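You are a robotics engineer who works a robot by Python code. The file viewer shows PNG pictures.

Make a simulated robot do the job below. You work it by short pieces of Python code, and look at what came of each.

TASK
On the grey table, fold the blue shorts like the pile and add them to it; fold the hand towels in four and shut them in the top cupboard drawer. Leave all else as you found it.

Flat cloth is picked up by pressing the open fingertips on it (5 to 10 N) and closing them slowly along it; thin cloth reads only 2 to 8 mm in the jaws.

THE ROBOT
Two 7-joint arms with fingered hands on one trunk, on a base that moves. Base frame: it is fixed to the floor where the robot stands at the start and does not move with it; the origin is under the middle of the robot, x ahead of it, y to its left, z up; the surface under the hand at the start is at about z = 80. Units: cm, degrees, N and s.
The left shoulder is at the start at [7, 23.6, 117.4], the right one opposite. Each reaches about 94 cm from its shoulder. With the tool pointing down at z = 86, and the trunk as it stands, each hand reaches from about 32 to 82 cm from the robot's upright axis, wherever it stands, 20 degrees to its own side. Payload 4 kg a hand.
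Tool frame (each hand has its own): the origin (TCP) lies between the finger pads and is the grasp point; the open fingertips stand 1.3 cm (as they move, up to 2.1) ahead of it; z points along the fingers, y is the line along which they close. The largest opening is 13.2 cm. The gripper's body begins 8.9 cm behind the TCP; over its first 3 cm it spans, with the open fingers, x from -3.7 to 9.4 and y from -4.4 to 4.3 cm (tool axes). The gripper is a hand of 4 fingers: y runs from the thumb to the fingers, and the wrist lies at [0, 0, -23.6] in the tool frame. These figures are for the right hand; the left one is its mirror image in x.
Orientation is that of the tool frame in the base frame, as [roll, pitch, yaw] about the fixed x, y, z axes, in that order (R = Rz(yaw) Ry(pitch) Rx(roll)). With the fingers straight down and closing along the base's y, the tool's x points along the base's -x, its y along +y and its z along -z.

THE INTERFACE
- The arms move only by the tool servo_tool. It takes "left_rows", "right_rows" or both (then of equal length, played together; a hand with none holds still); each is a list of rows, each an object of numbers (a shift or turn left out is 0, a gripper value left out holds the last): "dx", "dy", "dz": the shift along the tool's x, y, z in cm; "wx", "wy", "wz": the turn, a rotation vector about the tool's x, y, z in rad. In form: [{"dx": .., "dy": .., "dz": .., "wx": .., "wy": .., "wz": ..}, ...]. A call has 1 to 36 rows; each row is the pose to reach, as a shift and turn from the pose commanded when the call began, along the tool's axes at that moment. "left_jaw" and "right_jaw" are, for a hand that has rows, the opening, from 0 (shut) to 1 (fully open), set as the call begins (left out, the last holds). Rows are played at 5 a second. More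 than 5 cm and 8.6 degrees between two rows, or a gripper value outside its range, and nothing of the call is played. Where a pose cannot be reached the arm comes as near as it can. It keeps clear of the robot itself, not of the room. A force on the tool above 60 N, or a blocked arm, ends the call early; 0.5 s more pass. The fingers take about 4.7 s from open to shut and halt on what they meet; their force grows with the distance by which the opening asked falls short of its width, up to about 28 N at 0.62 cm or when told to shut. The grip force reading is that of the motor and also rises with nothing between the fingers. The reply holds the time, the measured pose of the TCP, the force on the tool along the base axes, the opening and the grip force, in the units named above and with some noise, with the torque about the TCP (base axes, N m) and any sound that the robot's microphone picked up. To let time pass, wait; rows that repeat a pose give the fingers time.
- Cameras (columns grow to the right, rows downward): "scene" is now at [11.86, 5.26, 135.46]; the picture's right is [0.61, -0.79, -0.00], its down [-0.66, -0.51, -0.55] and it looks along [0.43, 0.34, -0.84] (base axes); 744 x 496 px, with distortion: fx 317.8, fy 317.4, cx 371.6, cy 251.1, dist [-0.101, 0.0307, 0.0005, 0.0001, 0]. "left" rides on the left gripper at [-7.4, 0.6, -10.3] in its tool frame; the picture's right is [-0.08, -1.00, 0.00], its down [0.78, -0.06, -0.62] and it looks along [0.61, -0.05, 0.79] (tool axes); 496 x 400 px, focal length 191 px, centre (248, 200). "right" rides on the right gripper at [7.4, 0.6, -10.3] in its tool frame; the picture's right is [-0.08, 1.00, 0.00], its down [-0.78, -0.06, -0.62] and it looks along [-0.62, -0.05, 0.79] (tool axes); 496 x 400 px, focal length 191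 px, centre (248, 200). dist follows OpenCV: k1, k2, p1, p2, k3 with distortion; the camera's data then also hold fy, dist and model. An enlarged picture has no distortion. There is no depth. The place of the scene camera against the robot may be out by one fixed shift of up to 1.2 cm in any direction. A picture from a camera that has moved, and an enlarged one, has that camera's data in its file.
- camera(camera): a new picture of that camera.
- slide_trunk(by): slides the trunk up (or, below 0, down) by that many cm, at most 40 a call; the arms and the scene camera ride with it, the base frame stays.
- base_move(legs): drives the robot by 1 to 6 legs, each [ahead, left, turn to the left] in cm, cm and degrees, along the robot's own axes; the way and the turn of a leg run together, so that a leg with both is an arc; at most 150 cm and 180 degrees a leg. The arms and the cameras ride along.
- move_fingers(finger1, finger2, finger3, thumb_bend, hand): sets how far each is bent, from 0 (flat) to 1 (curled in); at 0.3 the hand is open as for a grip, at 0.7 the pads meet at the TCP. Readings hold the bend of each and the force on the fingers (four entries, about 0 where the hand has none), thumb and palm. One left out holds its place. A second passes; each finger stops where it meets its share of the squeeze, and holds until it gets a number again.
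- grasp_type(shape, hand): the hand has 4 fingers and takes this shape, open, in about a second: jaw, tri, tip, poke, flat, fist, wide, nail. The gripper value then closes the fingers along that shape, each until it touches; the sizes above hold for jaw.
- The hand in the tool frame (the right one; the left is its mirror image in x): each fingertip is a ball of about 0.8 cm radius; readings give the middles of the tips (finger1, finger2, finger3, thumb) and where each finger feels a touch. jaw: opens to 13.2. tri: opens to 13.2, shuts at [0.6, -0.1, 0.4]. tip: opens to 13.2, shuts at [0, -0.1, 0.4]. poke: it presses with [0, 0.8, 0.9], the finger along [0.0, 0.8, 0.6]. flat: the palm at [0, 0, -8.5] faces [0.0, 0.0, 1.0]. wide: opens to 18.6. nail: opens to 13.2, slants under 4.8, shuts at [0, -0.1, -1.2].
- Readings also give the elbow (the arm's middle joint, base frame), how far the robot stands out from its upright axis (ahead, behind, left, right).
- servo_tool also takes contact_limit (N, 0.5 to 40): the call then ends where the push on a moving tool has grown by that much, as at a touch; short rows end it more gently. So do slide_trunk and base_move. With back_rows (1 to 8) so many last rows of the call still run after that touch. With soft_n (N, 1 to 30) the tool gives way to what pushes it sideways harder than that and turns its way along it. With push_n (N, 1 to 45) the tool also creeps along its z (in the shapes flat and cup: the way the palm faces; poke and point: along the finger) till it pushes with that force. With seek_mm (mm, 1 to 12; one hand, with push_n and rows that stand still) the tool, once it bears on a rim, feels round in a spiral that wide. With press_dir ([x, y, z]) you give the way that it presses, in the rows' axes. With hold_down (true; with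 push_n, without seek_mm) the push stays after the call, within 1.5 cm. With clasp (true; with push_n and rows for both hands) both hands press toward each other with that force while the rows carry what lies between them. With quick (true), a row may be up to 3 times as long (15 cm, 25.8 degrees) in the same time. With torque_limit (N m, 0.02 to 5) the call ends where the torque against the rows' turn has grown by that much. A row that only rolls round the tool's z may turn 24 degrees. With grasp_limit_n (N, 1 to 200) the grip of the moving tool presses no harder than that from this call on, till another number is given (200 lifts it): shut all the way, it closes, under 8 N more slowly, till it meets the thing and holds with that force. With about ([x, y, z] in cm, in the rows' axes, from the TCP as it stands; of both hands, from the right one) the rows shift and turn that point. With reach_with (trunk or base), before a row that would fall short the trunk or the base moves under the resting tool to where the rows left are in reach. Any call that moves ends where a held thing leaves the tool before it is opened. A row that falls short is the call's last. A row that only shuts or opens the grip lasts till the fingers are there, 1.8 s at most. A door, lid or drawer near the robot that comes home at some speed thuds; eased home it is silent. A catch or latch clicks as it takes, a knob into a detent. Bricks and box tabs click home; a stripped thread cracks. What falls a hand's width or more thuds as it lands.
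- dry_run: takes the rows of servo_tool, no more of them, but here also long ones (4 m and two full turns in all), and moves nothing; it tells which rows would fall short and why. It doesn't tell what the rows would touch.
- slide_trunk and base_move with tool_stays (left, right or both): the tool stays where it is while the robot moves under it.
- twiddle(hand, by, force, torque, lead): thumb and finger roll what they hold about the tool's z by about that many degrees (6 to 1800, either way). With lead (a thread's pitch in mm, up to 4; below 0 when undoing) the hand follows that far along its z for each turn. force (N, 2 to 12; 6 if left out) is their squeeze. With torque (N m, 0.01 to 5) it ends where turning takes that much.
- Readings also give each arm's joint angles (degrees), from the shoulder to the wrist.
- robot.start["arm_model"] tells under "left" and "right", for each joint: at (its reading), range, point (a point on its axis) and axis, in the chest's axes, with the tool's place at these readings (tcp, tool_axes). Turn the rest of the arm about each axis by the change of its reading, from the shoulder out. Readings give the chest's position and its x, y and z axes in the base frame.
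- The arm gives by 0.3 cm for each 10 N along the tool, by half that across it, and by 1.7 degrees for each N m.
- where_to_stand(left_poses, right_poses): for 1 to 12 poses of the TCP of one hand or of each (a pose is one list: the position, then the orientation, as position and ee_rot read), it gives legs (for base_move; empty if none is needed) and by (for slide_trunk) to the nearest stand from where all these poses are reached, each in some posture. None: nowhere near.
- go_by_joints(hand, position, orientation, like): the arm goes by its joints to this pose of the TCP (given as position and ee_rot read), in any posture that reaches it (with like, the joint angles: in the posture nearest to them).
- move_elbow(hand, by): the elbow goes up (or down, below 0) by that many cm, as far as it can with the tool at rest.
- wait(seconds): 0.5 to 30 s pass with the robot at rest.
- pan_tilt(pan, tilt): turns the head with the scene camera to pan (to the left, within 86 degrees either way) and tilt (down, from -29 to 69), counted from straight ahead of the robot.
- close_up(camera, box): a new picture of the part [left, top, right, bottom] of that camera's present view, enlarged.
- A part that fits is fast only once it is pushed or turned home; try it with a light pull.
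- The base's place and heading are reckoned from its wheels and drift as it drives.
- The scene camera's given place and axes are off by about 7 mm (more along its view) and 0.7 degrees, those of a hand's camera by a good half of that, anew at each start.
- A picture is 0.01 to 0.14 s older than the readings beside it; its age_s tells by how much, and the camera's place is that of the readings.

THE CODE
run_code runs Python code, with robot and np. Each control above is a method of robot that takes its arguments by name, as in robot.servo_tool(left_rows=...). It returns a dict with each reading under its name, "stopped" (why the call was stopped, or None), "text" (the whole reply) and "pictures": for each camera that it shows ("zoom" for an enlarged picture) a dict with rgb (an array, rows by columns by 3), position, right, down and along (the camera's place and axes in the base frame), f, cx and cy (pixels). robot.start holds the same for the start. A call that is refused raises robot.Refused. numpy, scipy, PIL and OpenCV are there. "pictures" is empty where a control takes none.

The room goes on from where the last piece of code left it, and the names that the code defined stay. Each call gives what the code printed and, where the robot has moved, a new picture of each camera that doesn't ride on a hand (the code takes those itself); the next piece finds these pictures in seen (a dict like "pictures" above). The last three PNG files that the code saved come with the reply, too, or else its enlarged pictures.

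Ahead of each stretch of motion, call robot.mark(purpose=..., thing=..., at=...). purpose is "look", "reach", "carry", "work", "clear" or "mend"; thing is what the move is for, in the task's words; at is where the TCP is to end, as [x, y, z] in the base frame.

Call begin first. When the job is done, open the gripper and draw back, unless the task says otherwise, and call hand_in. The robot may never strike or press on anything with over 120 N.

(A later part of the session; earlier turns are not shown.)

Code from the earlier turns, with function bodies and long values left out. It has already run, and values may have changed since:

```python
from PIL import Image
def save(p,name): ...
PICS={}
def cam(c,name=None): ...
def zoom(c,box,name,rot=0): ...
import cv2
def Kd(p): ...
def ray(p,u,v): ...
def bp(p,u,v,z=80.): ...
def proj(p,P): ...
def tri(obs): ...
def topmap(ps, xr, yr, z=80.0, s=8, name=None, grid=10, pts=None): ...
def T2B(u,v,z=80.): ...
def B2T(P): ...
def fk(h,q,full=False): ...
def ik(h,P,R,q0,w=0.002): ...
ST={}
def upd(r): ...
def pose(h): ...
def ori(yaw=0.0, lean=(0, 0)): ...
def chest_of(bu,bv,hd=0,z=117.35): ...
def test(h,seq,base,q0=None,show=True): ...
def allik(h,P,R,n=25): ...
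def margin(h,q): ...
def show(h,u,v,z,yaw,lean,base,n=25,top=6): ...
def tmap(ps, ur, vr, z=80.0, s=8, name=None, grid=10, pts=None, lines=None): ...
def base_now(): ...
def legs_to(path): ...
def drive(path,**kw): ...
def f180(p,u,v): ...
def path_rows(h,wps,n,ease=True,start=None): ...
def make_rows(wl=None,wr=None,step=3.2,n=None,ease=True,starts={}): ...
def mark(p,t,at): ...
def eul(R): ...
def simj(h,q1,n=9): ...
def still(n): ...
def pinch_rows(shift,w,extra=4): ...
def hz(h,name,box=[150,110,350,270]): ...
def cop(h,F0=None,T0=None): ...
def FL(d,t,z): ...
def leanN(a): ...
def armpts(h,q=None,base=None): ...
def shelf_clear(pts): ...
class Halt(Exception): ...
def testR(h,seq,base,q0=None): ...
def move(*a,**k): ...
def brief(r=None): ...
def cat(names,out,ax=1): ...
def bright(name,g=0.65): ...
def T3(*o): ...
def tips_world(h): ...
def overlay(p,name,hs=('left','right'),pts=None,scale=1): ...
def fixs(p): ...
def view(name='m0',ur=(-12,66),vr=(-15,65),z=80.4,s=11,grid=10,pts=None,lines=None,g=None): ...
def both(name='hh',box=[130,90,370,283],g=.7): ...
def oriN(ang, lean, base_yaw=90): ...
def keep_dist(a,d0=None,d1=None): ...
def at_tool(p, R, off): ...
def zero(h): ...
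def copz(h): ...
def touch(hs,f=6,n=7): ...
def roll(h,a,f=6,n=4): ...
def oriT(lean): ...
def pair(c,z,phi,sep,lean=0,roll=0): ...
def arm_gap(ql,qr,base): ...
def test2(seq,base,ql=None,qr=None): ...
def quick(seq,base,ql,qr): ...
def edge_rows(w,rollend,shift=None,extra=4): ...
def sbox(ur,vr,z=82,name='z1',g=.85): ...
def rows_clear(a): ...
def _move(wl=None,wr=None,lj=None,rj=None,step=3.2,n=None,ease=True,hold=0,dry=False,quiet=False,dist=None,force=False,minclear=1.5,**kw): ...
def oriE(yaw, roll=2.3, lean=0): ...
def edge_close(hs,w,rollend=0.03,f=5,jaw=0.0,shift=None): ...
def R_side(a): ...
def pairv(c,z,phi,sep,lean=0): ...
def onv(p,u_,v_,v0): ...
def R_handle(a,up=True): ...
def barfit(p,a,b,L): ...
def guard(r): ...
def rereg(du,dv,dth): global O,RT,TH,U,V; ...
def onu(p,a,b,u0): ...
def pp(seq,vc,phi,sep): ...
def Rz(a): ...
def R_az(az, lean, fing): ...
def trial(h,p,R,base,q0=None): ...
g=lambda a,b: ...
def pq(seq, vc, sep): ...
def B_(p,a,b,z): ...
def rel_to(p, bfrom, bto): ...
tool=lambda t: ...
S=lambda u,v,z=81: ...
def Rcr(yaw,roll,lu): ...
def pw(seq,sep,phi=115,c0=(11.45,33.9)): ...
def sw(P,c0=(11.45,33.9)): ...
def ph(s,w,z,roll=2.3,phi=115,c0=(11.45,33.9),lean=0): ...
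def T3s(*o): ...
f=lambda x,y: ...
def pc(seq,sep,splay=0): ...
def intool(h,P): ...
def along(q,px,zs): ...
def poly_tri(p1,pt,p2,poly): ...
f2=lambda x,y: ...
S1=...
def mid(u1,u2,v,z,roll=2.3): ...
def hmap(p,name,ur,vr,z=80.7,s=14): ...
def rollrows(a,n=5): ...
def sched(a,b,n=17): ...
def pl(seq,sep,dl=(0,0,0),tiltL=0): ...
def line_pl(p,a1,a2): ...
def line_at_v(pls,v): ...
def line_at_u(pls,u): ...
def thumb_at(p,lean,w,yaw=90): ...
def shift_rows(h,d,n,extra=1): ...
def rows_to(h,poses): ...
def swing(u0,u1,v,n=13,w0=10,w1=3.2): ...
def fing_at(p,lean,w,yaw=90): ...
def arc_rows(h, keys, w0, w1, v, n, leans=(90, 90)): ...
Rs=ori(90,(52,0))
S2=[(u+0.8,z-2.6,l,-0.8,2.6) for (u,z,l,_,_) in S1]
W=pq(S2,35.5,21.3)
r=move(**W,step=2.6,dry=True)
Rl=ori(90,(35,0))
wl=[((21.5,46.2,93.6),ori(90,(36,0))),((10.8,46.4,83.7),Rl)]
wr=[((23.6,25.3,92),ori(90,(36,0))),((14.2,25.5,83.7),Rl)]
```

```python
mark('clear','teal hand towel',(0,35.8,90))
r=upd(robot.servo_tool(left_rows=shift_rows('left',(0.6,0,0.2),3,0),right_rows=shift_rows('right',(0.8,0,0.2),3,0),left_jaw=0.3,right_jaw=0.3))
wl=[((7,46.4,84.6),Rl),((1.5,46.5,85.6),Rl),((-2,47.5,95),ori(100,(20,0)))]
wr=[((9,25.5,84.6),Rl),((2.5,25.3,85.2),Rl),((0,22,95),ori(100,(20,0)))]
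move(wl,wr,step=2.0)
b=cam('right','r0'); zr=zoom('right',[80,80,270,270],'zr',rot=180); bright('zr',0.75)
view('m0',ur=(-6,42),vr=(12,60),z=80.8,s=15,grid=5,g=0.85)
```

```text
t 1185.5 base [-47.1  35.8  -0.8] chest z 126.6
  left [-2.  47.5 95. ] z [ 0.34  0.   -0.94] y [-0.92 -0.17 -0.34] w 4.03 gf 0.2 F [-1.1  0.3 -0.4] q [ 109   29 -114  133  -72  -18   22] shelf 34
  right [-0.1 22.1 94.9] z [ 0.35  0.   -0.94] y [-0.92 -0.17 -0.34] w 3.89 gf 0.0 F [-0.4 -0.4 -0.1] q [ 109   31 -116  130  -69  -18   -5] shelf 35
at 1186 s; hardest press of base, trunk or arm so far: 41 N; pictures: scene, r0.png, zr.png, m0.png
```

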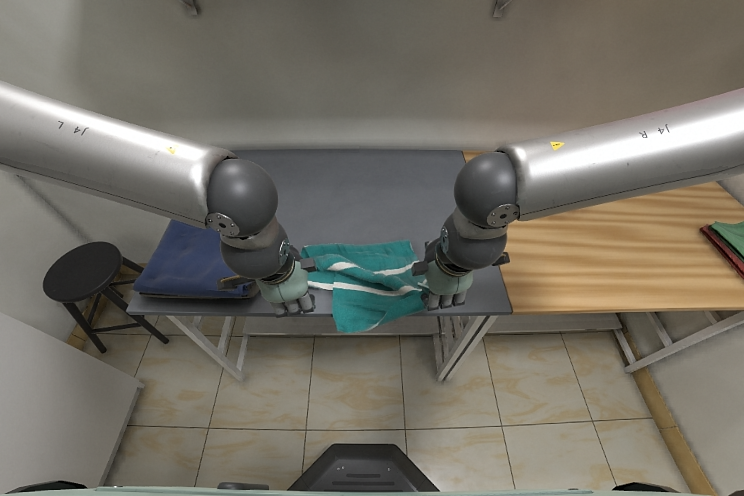

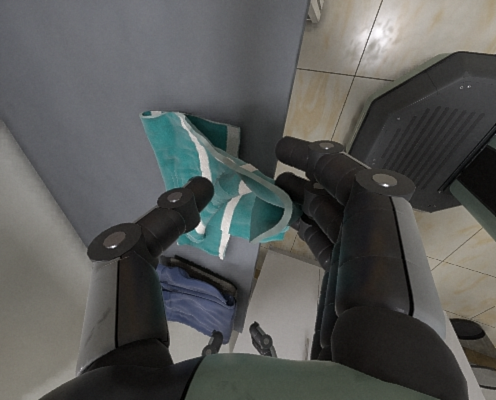

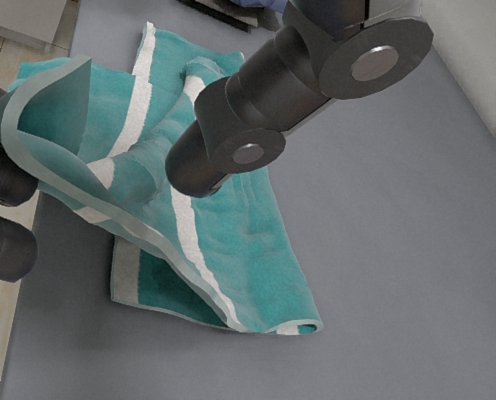

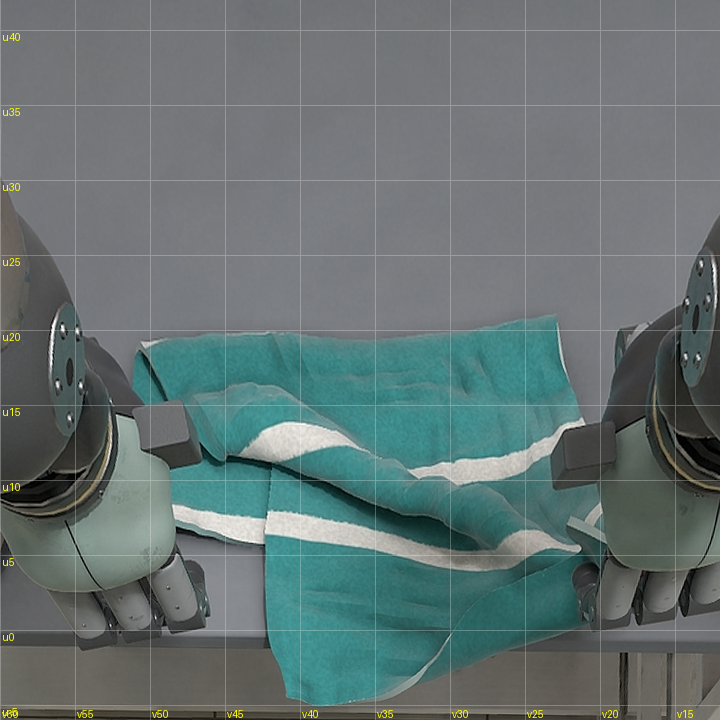

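```python
p=cam('scene','sc')
Image.fromarray(p['rgb']).resize((1488,992),Image.LANCZOS).save('sc.png'); bright('sc',.75)
view('m0',ur=(-12,45),vr=(5,65),s=15,grid=5,g=.7)
a=cam('left');b=cam('right')
Image.fromarray(np.hstack([a['rgb'][::-1,::-1],b['rgb'][::-1,::-1]])).resize((1984,800),Image.LANCZOS).save('hh.png'); bright('hh',.7)
for h in ['left','right']: print(h,pose(h),ST[h+'_fingertips'])
```

```text
left (array([23.33, 44.2 , 95.02]), array([[ 0.49771048, -0.8056612 ,  0.3212387 ],
       [-0.86554505, -0.48519357,  0.1241731 ],
       [ 0.0558215 , -0.33984882, -0.938822  ]])) [[-2.26, 2.73, 0.54], [0.01, 2.82, 0.5], [2.25, 2.73, 0.52], [0.03, -3.01, 0.3]]
right (array([34.04, 21.07, 94.94]), array([[ 0.49321907, -0.80679139,  0.32530386],
       [-0.86822257, -0.47979735,  0.12642812],
       [ 0.05407881, -0.34479291, -0.9371197 ]])) [[2.22, 2.71, 0.53], [-0.05, 2.85, 0.62], [-2.31, 2.83, 0.62], [0.03, -2.87, 0.31]]
at 1186 s; hardest press of base, trunk or arm so far: 41 N; pictures: sc.png, m0.png, hh.png
```

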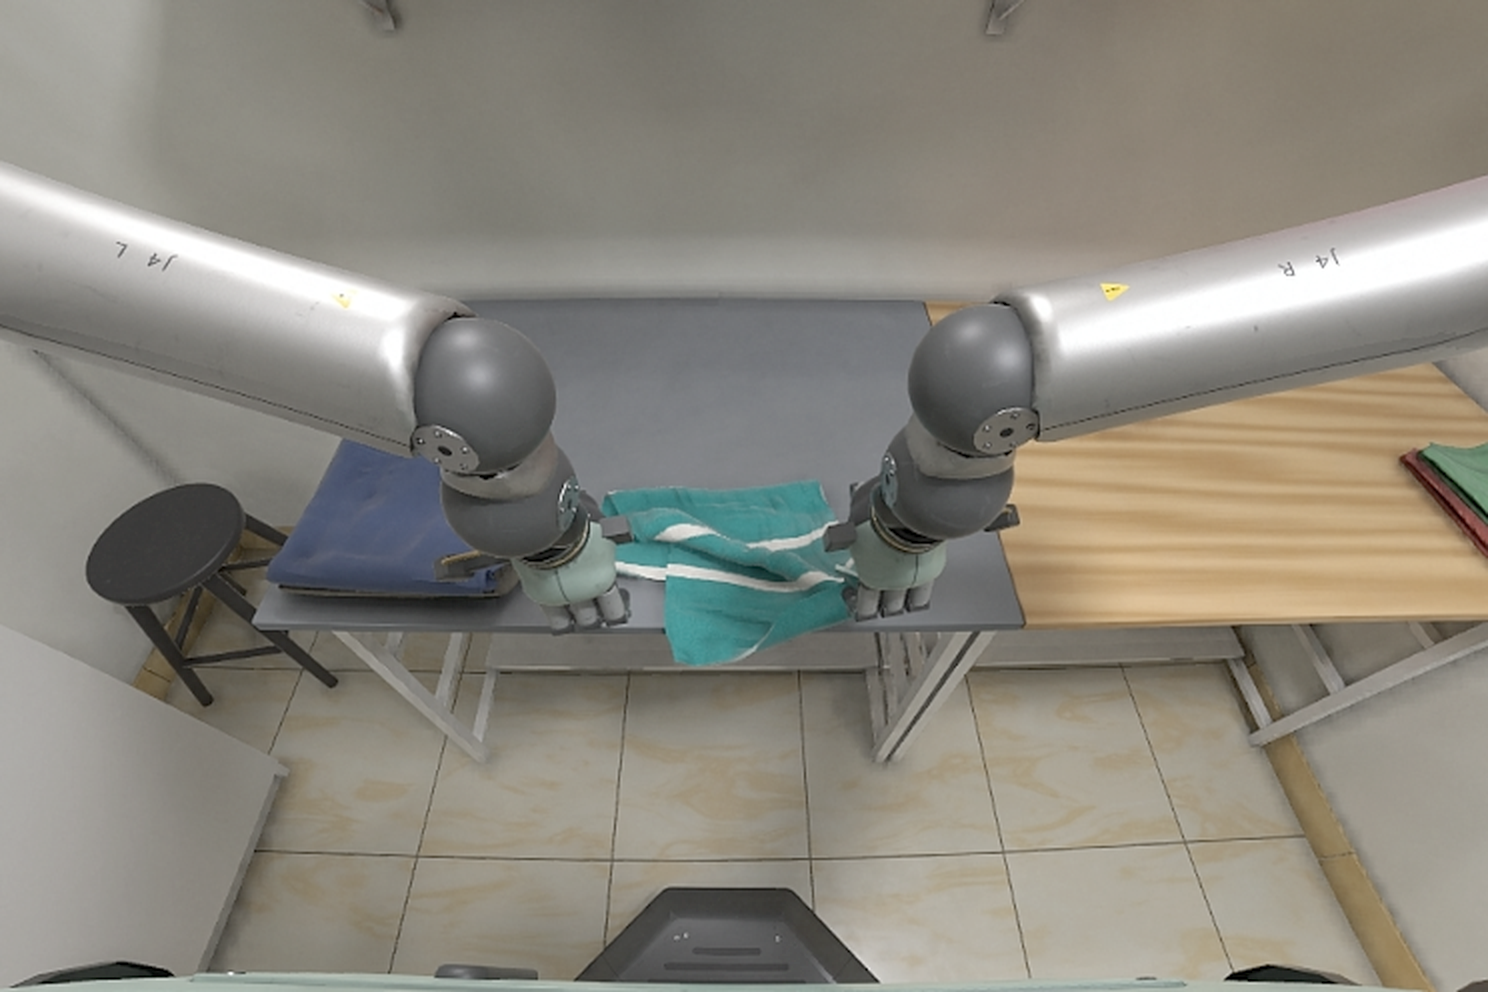

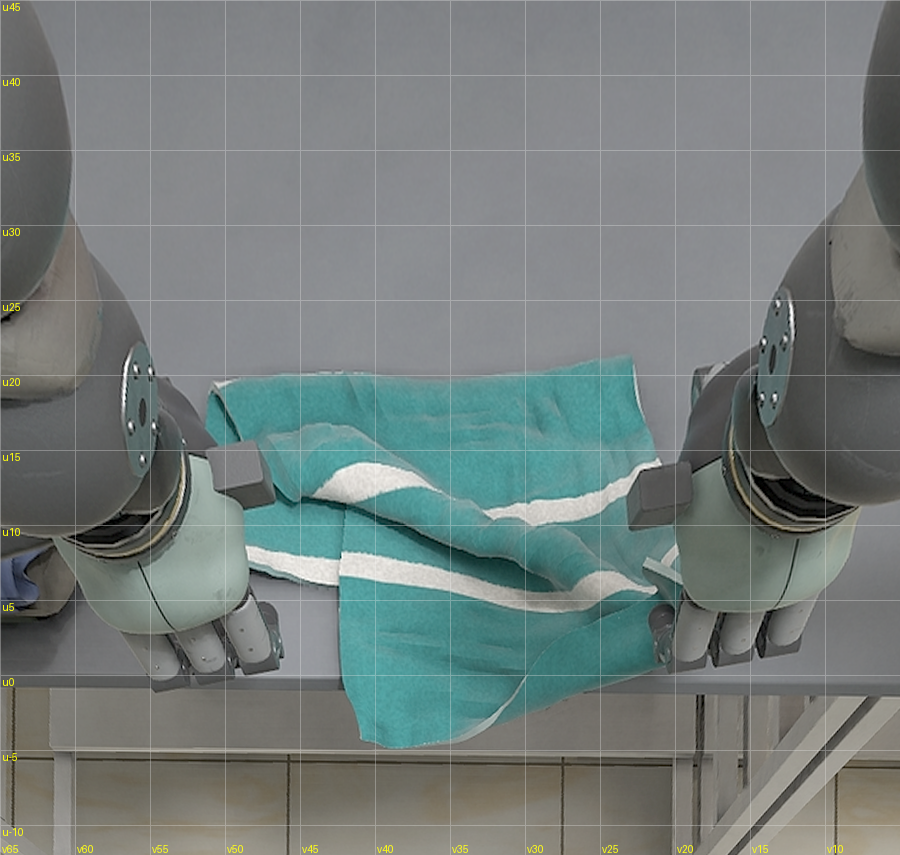

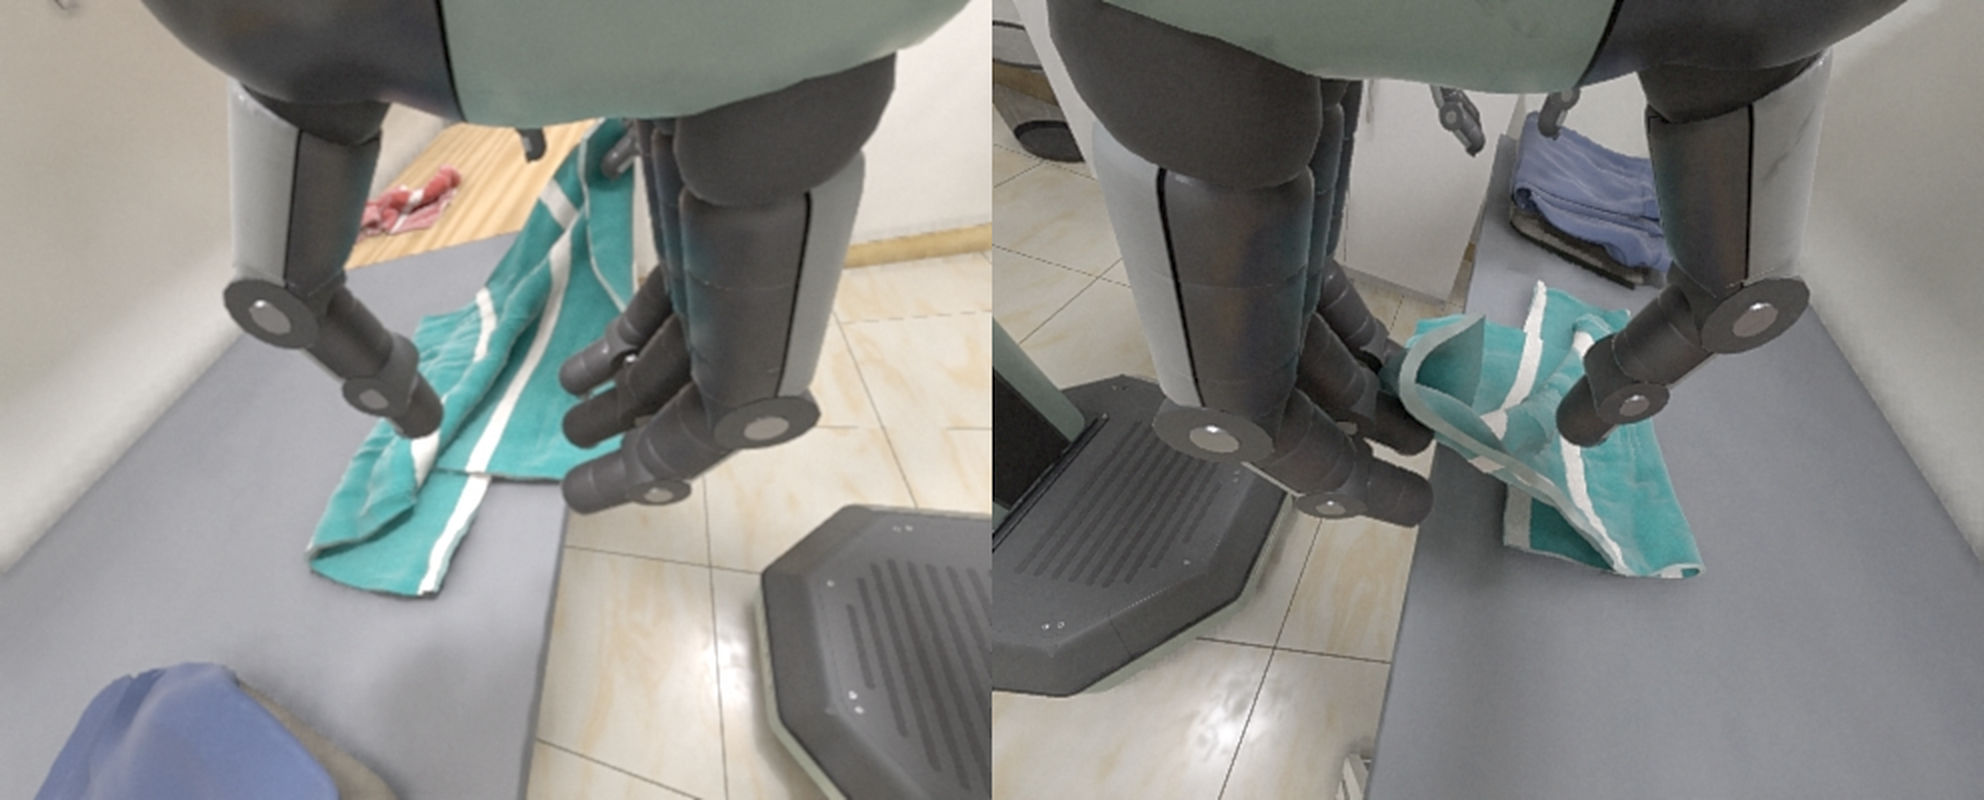

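```python
a=hz('right','hr',[200,120,400,280]); Image.fromarray(a).resize((1240,1000),Image.LANCZOS).save('hr.png'); bright('hr',.65)
b=hz('left','hl',[130,200,280,345]); Image.fromarray(b).resize((b.shape[1]*2,b.shape[0]*2),Image.LANCZOS).save('hl.png'); bright('hl',.7)
q=zoom('scene',[315,255,465,345],'z1'); bright('z1',.7)
print(a.shape,b.shape,q['rgb'].shape)
print({k:v for k,v in ST.items() if 'right' in k})
```

```text
(400, 496, 3) (400, 496, 3) (500, 744, 3)
{'right_position': [34.04, 21.07, 94.94], 'right_ee_rot': [-159.8, -3.1, -60.4], 'right_force': [-0.2, -0.5, -0.1], 'right_ft_torque': [0.11, -0.03, 0.0], 'right_width': 3.89, 'right_gripper_force': 0.0, 'right_shape': 'jaw', 'right_bend': [0.58, 0.58, 0.58, 0.58], 'right_finger forces': [0.1, 0.0, 0.0, 0.0, 0.0, 0.1], 'right_fingertips': [[2.22, 2.71, 0.53], [-0.05, 2.85, 0.62], [-2.31, 2.83, 0.62], [0.03, -2.87, 0.31]], 'right_joint angles': [109.0, 31.4, -115.9, 129.8, -69.2, -17.9, -4.8], 'right_elbow': [33.3, -7.09, 135.5], "right joints allow a turn about the tool's z of": [180.0, -170.0], 'right_mean force': [-0.03, -0.79, -0.52], 'the right forearm leant on something, up to 38 N': '', 'the right forearm leant on something, up to 44 N': '', 'right hand out of reach, approached as far as the arm can': 'row 12 (row 12: joint 4 at its end (1 is at the shoulder); short by 1.1 cm and 2.0 degrees)', 'right_touch': [None, [0.2, 0.69, 1.28], None, None], 'stopped in row 15 (right hand)': 'the held thing left the tool; the commanded pose is now the measured one', 'stopped in row 10 (right hand)': "the force on the tool changed by as much as was asked; the commanded pose now lies on the row's line, as far along as the tool got", 'stopped in row 12 (right hand)': "the force on the tool changed by as much as was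 asked; the commanded pose now lies on the row's line, as far along as the tool got"}
at 1186 s; hardest press of base, trunk or arm so far: 41 N; pictures: hr.png, hl.png, z1.png
```

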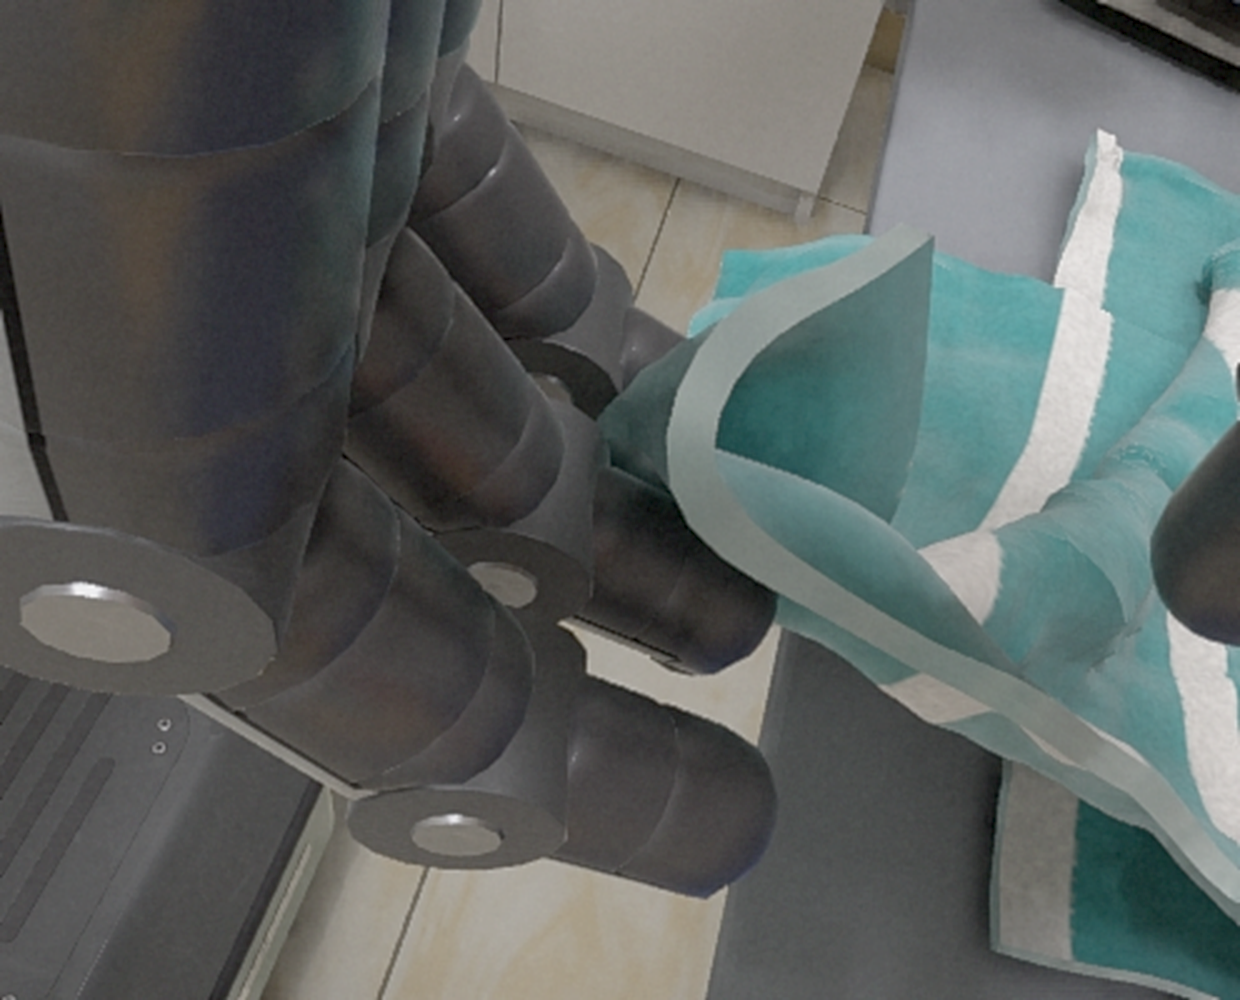

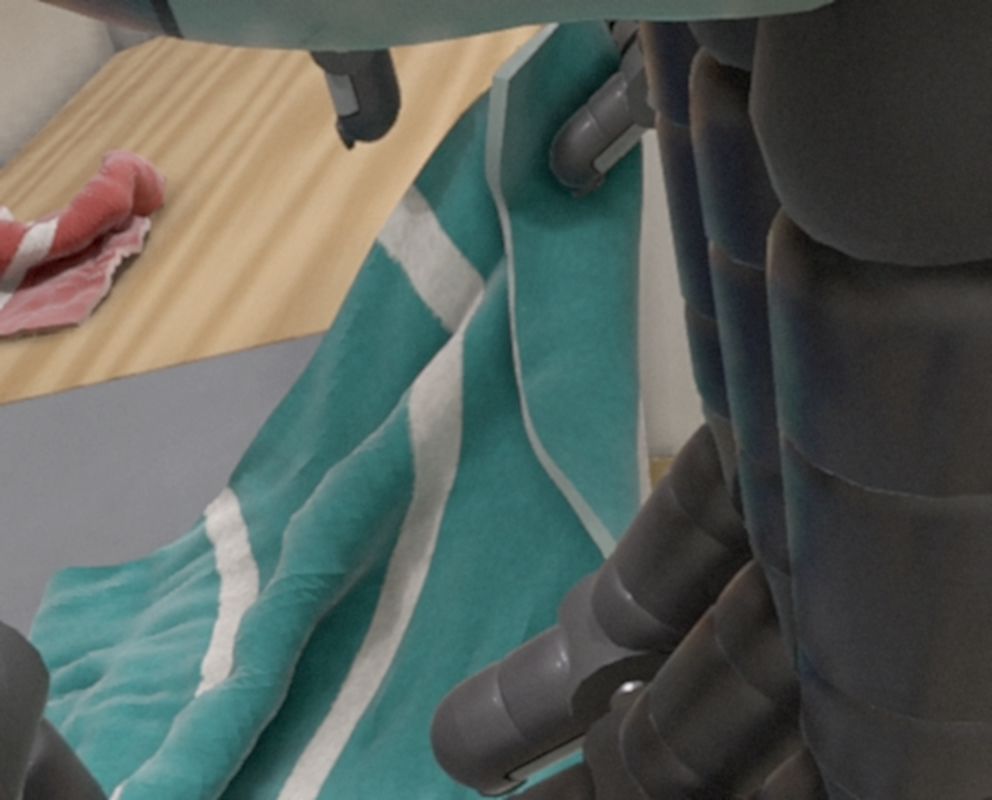

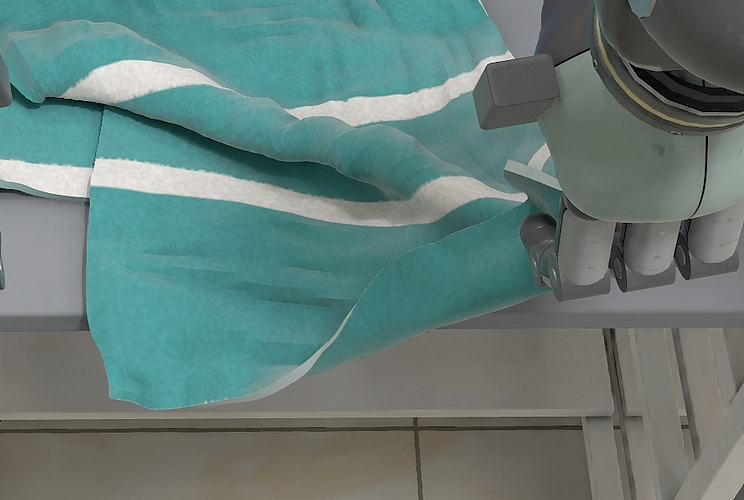

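```python
hr,hl,z1=PICS['hr'],PICS['hl'],fixs(PICS['z1'])
gr=lambda x,y:g(x/2.5,y/2.5); gl=lambda x,y:g(x/2,y/2)
X,e=tri([(hr,*gr(925,235)),(hl,*gl(500,76)),(z1,507,163)]); print('corner',B2T(X).round(1),e,intool('right',X))
X,e=tri([(hr,*gr(925,235)),(hl,*gl(500,76))]); print('corner',B2T(X).round(1),e,intool('right',X))
# stripe end on right long edge
X,e=tri([(hr,*gr(1030,700)),(hl,*gl(395,212))]); print('stripe R',B2T(X).round(1),e,intool('right',X))
# left corner
X,e=tri([(hr,*gr(722,253)),(z1,111,398)]); print('left corner',B2T(X).round(1),e)
for q in [(680,420),(740,560),(850,625)]:
    o,r=ray(hr,*gr(*q)); print(q,[intool('right',o+t*r) for t in (10,11,12,13,14)])
```

```text
corner [-2.  25.  96.1] [0.8845672798618901, 0.698791411595716, 0.19478824070940312] [-3.1  0.8 -1.7]
corner [-1.9 25.2 96.1] [0.7896626920327442, 0.7896626920327434] [-3.3  0.7 -1.7]
stripe R [ 1.7 21.9 92.5] [0.3041564912177597, 0.3041564912177575] [ 0.3 -0.8  2.9]
left corner [-3.8 41.1 80.1] [0.44904341515143736, 0.44904341515143326]
(680, 420) [array([ 0.8,  2.2, -3.1]), array([ 0.1,  2.4, -2.4]), array([-0.6,  2.5, -1.6]), array([-1.2,  2.7, -0.9]), array([-1.9,  2.9, -0.2])]
(740, 560) [array([ 1.6,  1.8, -2.3]), array([ 1.1,  1.9, -1.5]), array([ 0.5,  2. , -0.7]), array([-0.1,  2.2,  0.1]), array([-0.7,  2.3,  0.9])]
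(850, 625) [array([ 2.1,  0.9, -1.9]), array([ 1.6,  1. , -1.1]), array([ 1. ,  1. , -0.2]), array([0.5, 1. , 0.6]), array([-0. ,  1.1,  1.5])]
at 1186 s; hardest press of base, trunk or arm so far: 41 N; pictures: none, as the robot has not moved
```

```python
wr=[((0.5,22.3,96),ori(99,(19,0))),((3,23,104),ori(94,(9,6))),((7,24,112.5),ori(88,(0,14)))]
wl=[((0,49,97),ori(97,(15,-10))),((3,52,98.5),R_az(-82,38,-90)),((4,52,98),R_az(-90,60,-90))]
move(wl=wl,wr=wr,dry=True)
```

```text
dry 14 shelf 19.2 ['every row is in reach']
at 1186 s; hardest press of base, trunk or arm so far: 41 N; pictures: scene
```

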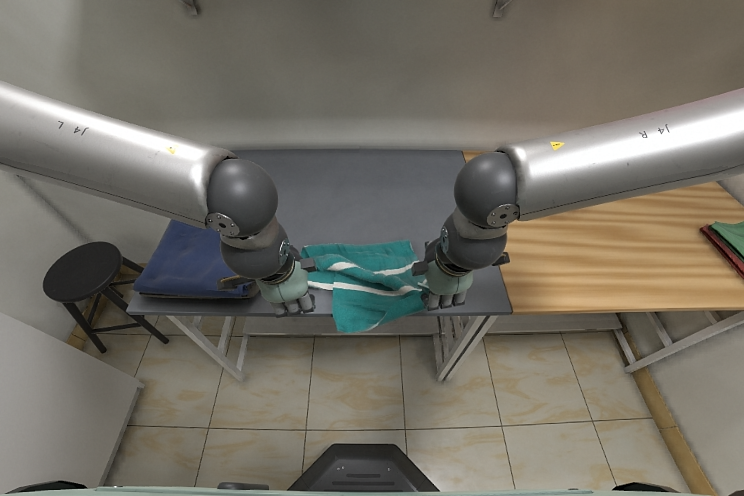

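```python
mark('mend','teal hand towel',(-0.1,22.1,94.9))
r=upd(robot.servo_tool(right_rows=still(8),right_jaw=0.0)); brief(r); print(ST['right_fingertips'],ST['right_finger forces'])
if ST['right_gripper_force']>15:
    mark('mend','teal hand towel',(7,24,112.5))
    move(wl=wl,wr=wr,step=2.6)
def look3(sb=[290,190,480,340],lb=[100,90,400,330]):
    q=fixs(zoom('scene',sb,'z1')); PICS['z1']=q; bright('z1',.7)
    a=cam('left','cl');b=cam('right','cr')
    Image.fromarray(np.hstack([a['rgb'][::-1,::-1],b['rgb'][::-1,::-1]])).resize((1984,800),Image.LANCZOS).save('hh.png'); bright('hh',.7)
    im=Image.open('z1.png'); im.save('z1.png'); Image.open('hh.png').save('hh2.png')
q=fixs(zoom('scene',[290,190,480,340],'z1')); PICS['z1']=q; bright('z1',.7)
def hands():
    a=cam('left');b=cam('right'); PICS['cl']=a;PICS['cr']=b
    Image.fromarray(np.hstack([a['rgb'][::-1,::-1],b['rgb'][::-1,::-1]])).resize((1984,800),Image.LANCZOS).save('hh.png'); bright('hh',.7)
hands()
```

```text
t 1189.8 base [-47.1  35.8  -0.8] chest z 126.6
  left [-2.  47.5 95. ] z [ 0.35  0.   -0.94] y [-0.92 -0.17 -0.34] w 4.03 gf 0.0 F [-0.9  0.2 -0.5] q [ 109   29 -114  133  -72  -18   22] shelf 33
  right [-0.1 22.1 94.9] z [ 0.35  0.   -0.94] y [-0.92 -0.17 -0.34] w 0.0 gf 28.2 F [-0.5 -0.5  0.4] q [ 109   31 -116  130  -69  -18   -5] shelf 35
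[[2.27, -1.33, -0.2], [0.0, 1.39, 0.94], [-2.24, -1.34, -0.2], [-0.01, 0.07, 0.02]] [0.0, 0.0, 0.0, 0.1, 0.0, 0.0]
t 1194.2 base [-47.1  35.8  -0.8] chest z 126.6
  left [ 4.1 52.  98. ] z [-0.01 -0.87 -0.5 ] y [-1.    0.    0.01] w 4.03 gf 0.0 F [ 1.1  1.  -0.4] q [  91   66 -112  103  -27   41  -38] shelf 30
  right [  7.   24.1 112.4] z [-0.    0.24 -0.97] y [-1.    0.03  0.01] w 0.0 gf 27.6 F [-0.5 -0.5 -0.1] q [ 123   32 -109   98  -71   33  -20] shelf 19
at 1196 s; hardest press of base, trunk or arm so far: 41 N; pictures: scene, z1.png, hh.png
```

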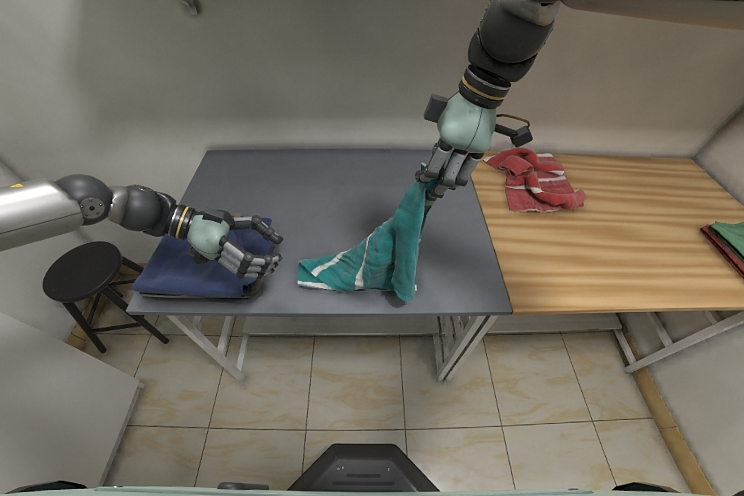

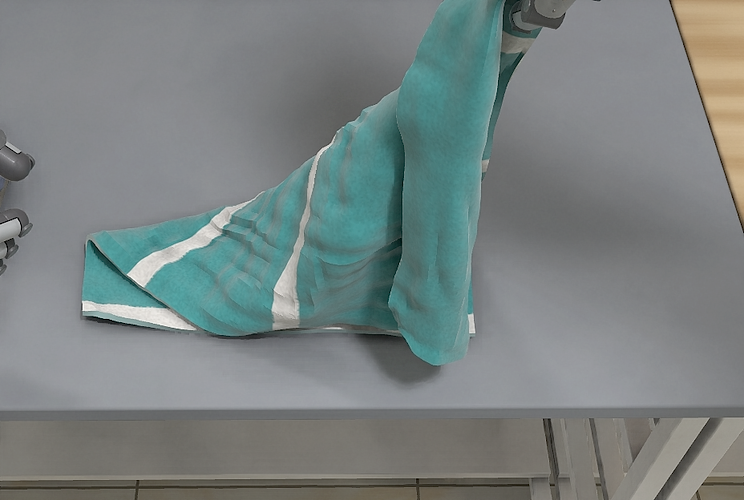

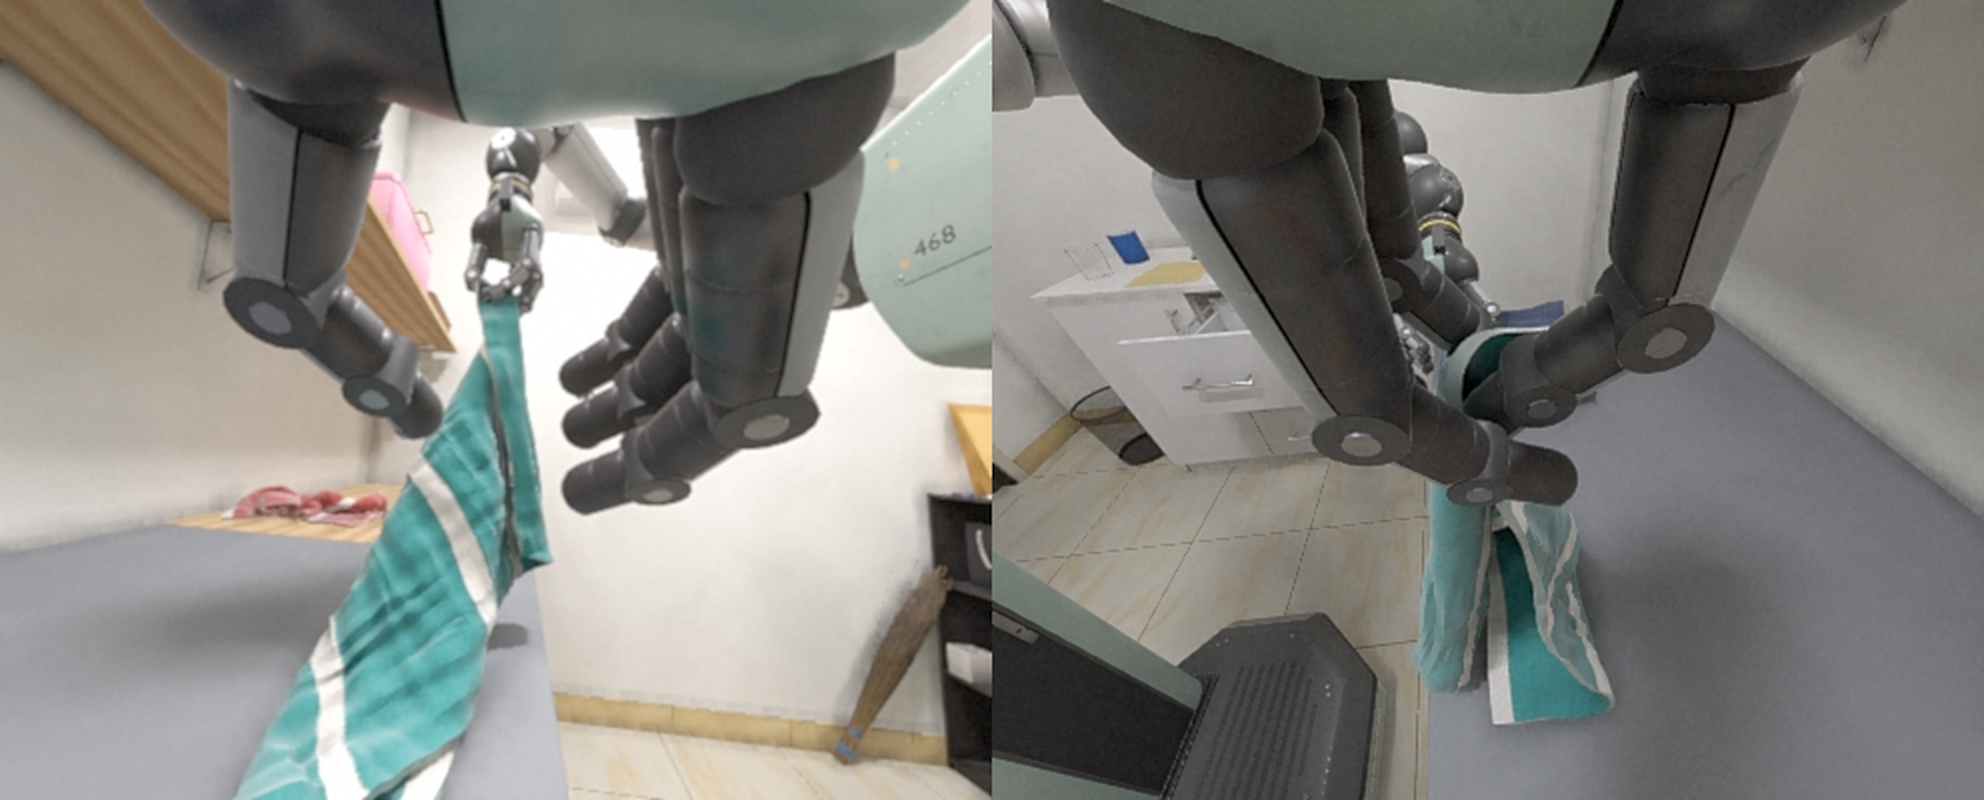

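```python
a=hz('left','hl',[200,85,290,185]); 
b=hz('right','hr',[215,25,305,125])
Image.fromarray(np.hstack([cv2.resize(a,None,fx=2,fy=2,interpolation=cv2.INTER_CUBIC),cv2.resize(b,None,fx=2,fy=2,interpolation=cv2.INTER_CUBIC)])).save('hh.png'); bright('hh',.6)
q=fixs(zoom('scene',[360,240,450,310],'z1')); PICS['z1']=q; bright('z1',.7)
print(a.shape,b.shape)
```

```text
(400, 496, 3) (400, 496, 3)
at 1196 s; hardest press of base, trunk or arm so far: 41 N; pictures: hh.png, z1.png
```

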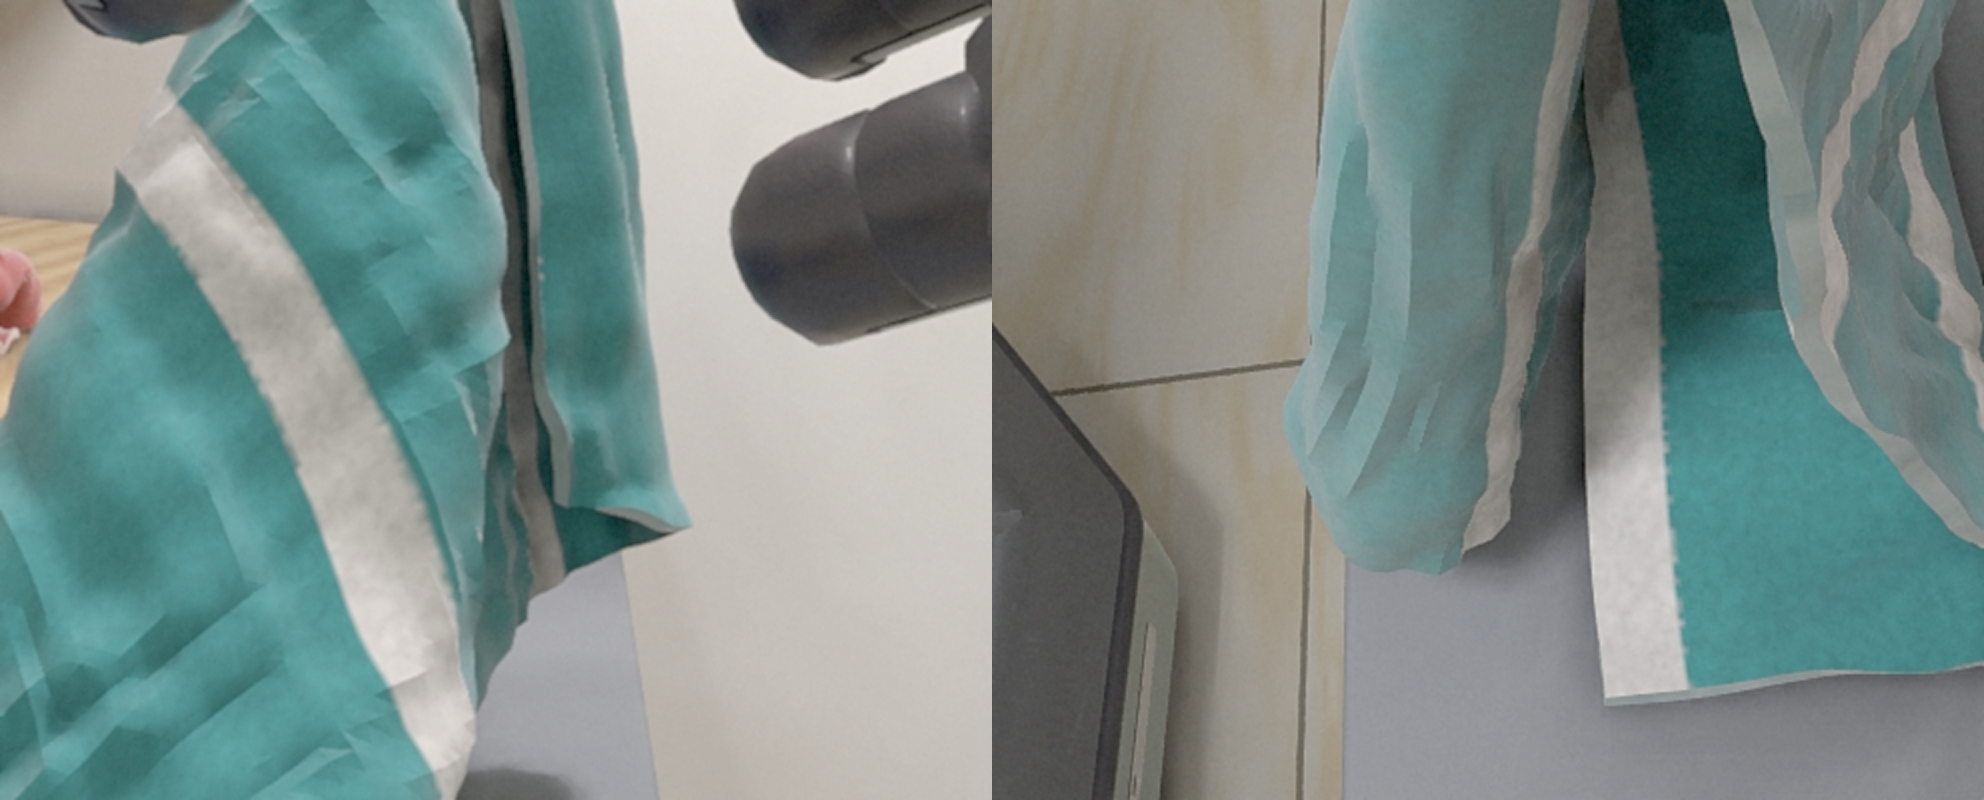

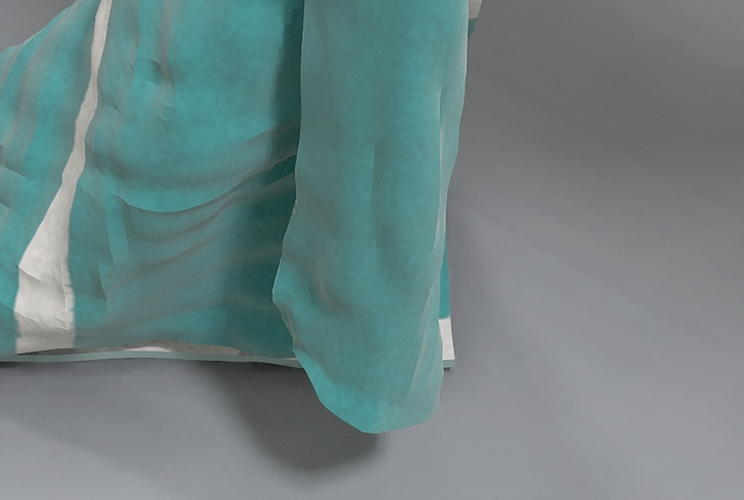

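```python
hr,hl,z1=PICS['hr'],PICS['hl'],PICS['z1']
gl=lambda x,y:g(x/2,y/2); gr=lambda x,y:g((x-992)/2,y/2)
sil=[(302,0),(299,150),(293,205),(274,275),(273,297),(293,330),(296,360),(320,400),(350,422),(375,432),(420,425),(437,400),(440,300),(447,180),(465,60)]
for q in [(560,503),(562,455),(540,390),(532,250),(522,80),(597,508),(640,510),(688,526),(620,548),(565,570),(545,588)]:
    print(q,poly_tri(hl,gl(*q),z1,sil[:10]),poly_tri(hl,gl(*q),z1,sil[9:]))
for q in [(1285,425),(1305,485),(1345,565),(1445,572),(1485,545),(1310,350),(1320,200)]:
    print('R',q,poly_tri(hr,gr(*q),z1,sil))
```

```text
(560, 503) (array([ 2.1, 28.6, 87.7]), 0.01, array([293., 332.])) (array([ 2. , 24.1, 86.5]), 0.02, array([438., 354.]))
(562, 455) (array([ 2.2, 29. , 88.8]), 0.0, array([282., 312.])) (array([ 2. , 24.2, 87.7]), 0.01, array([439., 333.]))
(540, 390) (array([ 2.8, 29.2, 90.2]), 0.0, array([276., 269.])) (array([ 2.7, 24.3, 89.3]), 0.03, array([441., 285.]))
(532, 250) (array([ 3.1, 28.9, 93.1]), 0.01, array([294., 200.])) (array([ 3.1, 24.5, 92.7]), 0.03, array([445., 210.]))
(522, 80) (array([ 3.6, 28.9, 96.9]), 0.03, array([300., 106.])) (array([ 3.7, 24.6, 97. ]), 0.02, array([459., 100.]))
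(597, 508) (array([ 1.3, 28.6, 87.6]), 0.01, array([296., 358.])) (array([ 1. , 24.2, 86.5]), 0.02, array([438., 383.]))
(640, 510) (array([ 0.3, 28.1, 87.5]), 0.0, array([313., 388.])) (array([-0. , 24.6, 86.7]), 0.01, array([430., 410.]))
(688, 526) (array([-0.9, 26.4, 86.9]), 0.1, array([375., 432.])) (array([-0.9, 26.4, 86.9]), 0.1, array([375., 432.]))
(620, 548) (array([ 0.7, 28. , 86.6]), 0.01, array([315., 392.])) (array([ 0.4, 24.5, 85.7]), 0.01, array([428., 414.]))
(565, 570) (array([ 1.9, 28.3, 86.2]), 0.0, array([299., 365.])) (array([ 1.7, 24. , 84.9]), 0.03, array([437., 388.]))
(545, 588) (array([ 2.3, 28.4, 85.7]), 0.0, array([296., 360.])) (array([ 2.2, 23.9, 84.4]), 0.01, array([438., 383.]))
R (1285, 425) (array([ 0.4, 26.7, 85.2]), 0.0, array([353., 423.]))
R (1305, 485) (array([ 0.7, 26. , 84.1]), 0.0, array([374., 432.]))
R (1345, 565) (array([ 1.7, 24.1, 85.7]), 0.0, array([438., 375.]))
R (1445, 572) (array([ 3.2, 25.4, 79.7]), 0.0, array([373., 431.]))
R (1485, 545) (array([ 4. , 26. , 78.8]), 0.01, array([349., 421.]))
R (1310, 350) (array([ 1. , 27.8, 85.8]), 0.0, array([318., 397.]))
R (1320, 200) (array([ 1.7, 29.1, 89.6]), 0.0, array([282., 312.]))
at 1196 s; hardest press of base, trunk or arm so far: 41 N; pictures: none, as the robot has not moved
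```

```python
wr=[((3,25,112.3),ori(130,(-3,12)))]
wl=[((-1,43,93),R_az(-90,64,-90))]
mark('mend','teal hand towel',(3,25,112.3))
move(wl=wl,wr=wr,step=1.6)
def lk(sb,lb,rb=None):
    q=fixs(zoom('scene',sb,'z1')); PICS['z1']=q; bright('z1',.7)
    a=hz('left','hl',lb); b=hz('right','hr',rb or [100,0,400,240])
    Image.fromarray(np.hstack([cv2.resize(a,None,fx=2,fy=2,interpolation=cv2.INTER_CUBIC),cv2.resize(b,None,fx=2,fy=2,interpolation=cv2.INTER_CUBIC)])).save('hh.png'); bright('hh',.6)
lk([320,240,460,345],[150,90,340,243])
```

```text
t 1200.3 base [-47.1  35.8  -0.8] chest z 126.7
  left [-1.  42.9 92.9] z [ 0.01 -0.9  -0.44] y [-1.   -0.01 -0.01] w 4.03 gf 0.1 F [ 0.8  1.  -0.7] q [  78   62 -110  111  -14   27  -37] shelf 37
  right [  3.   25.  112.4] z [-0.05  0.2  -0.98] y [-0.77 -0.63 -0.09] w 0.0 gf 27.8 F [-0.6 -0.4 -0.3] q [ 128   31 -112  105  -68   36  -54] shelf 23
at 1201 s; hardest press of base, trunk or arm so far: 41 N; pictures: scene, z1.png, hh.png
```

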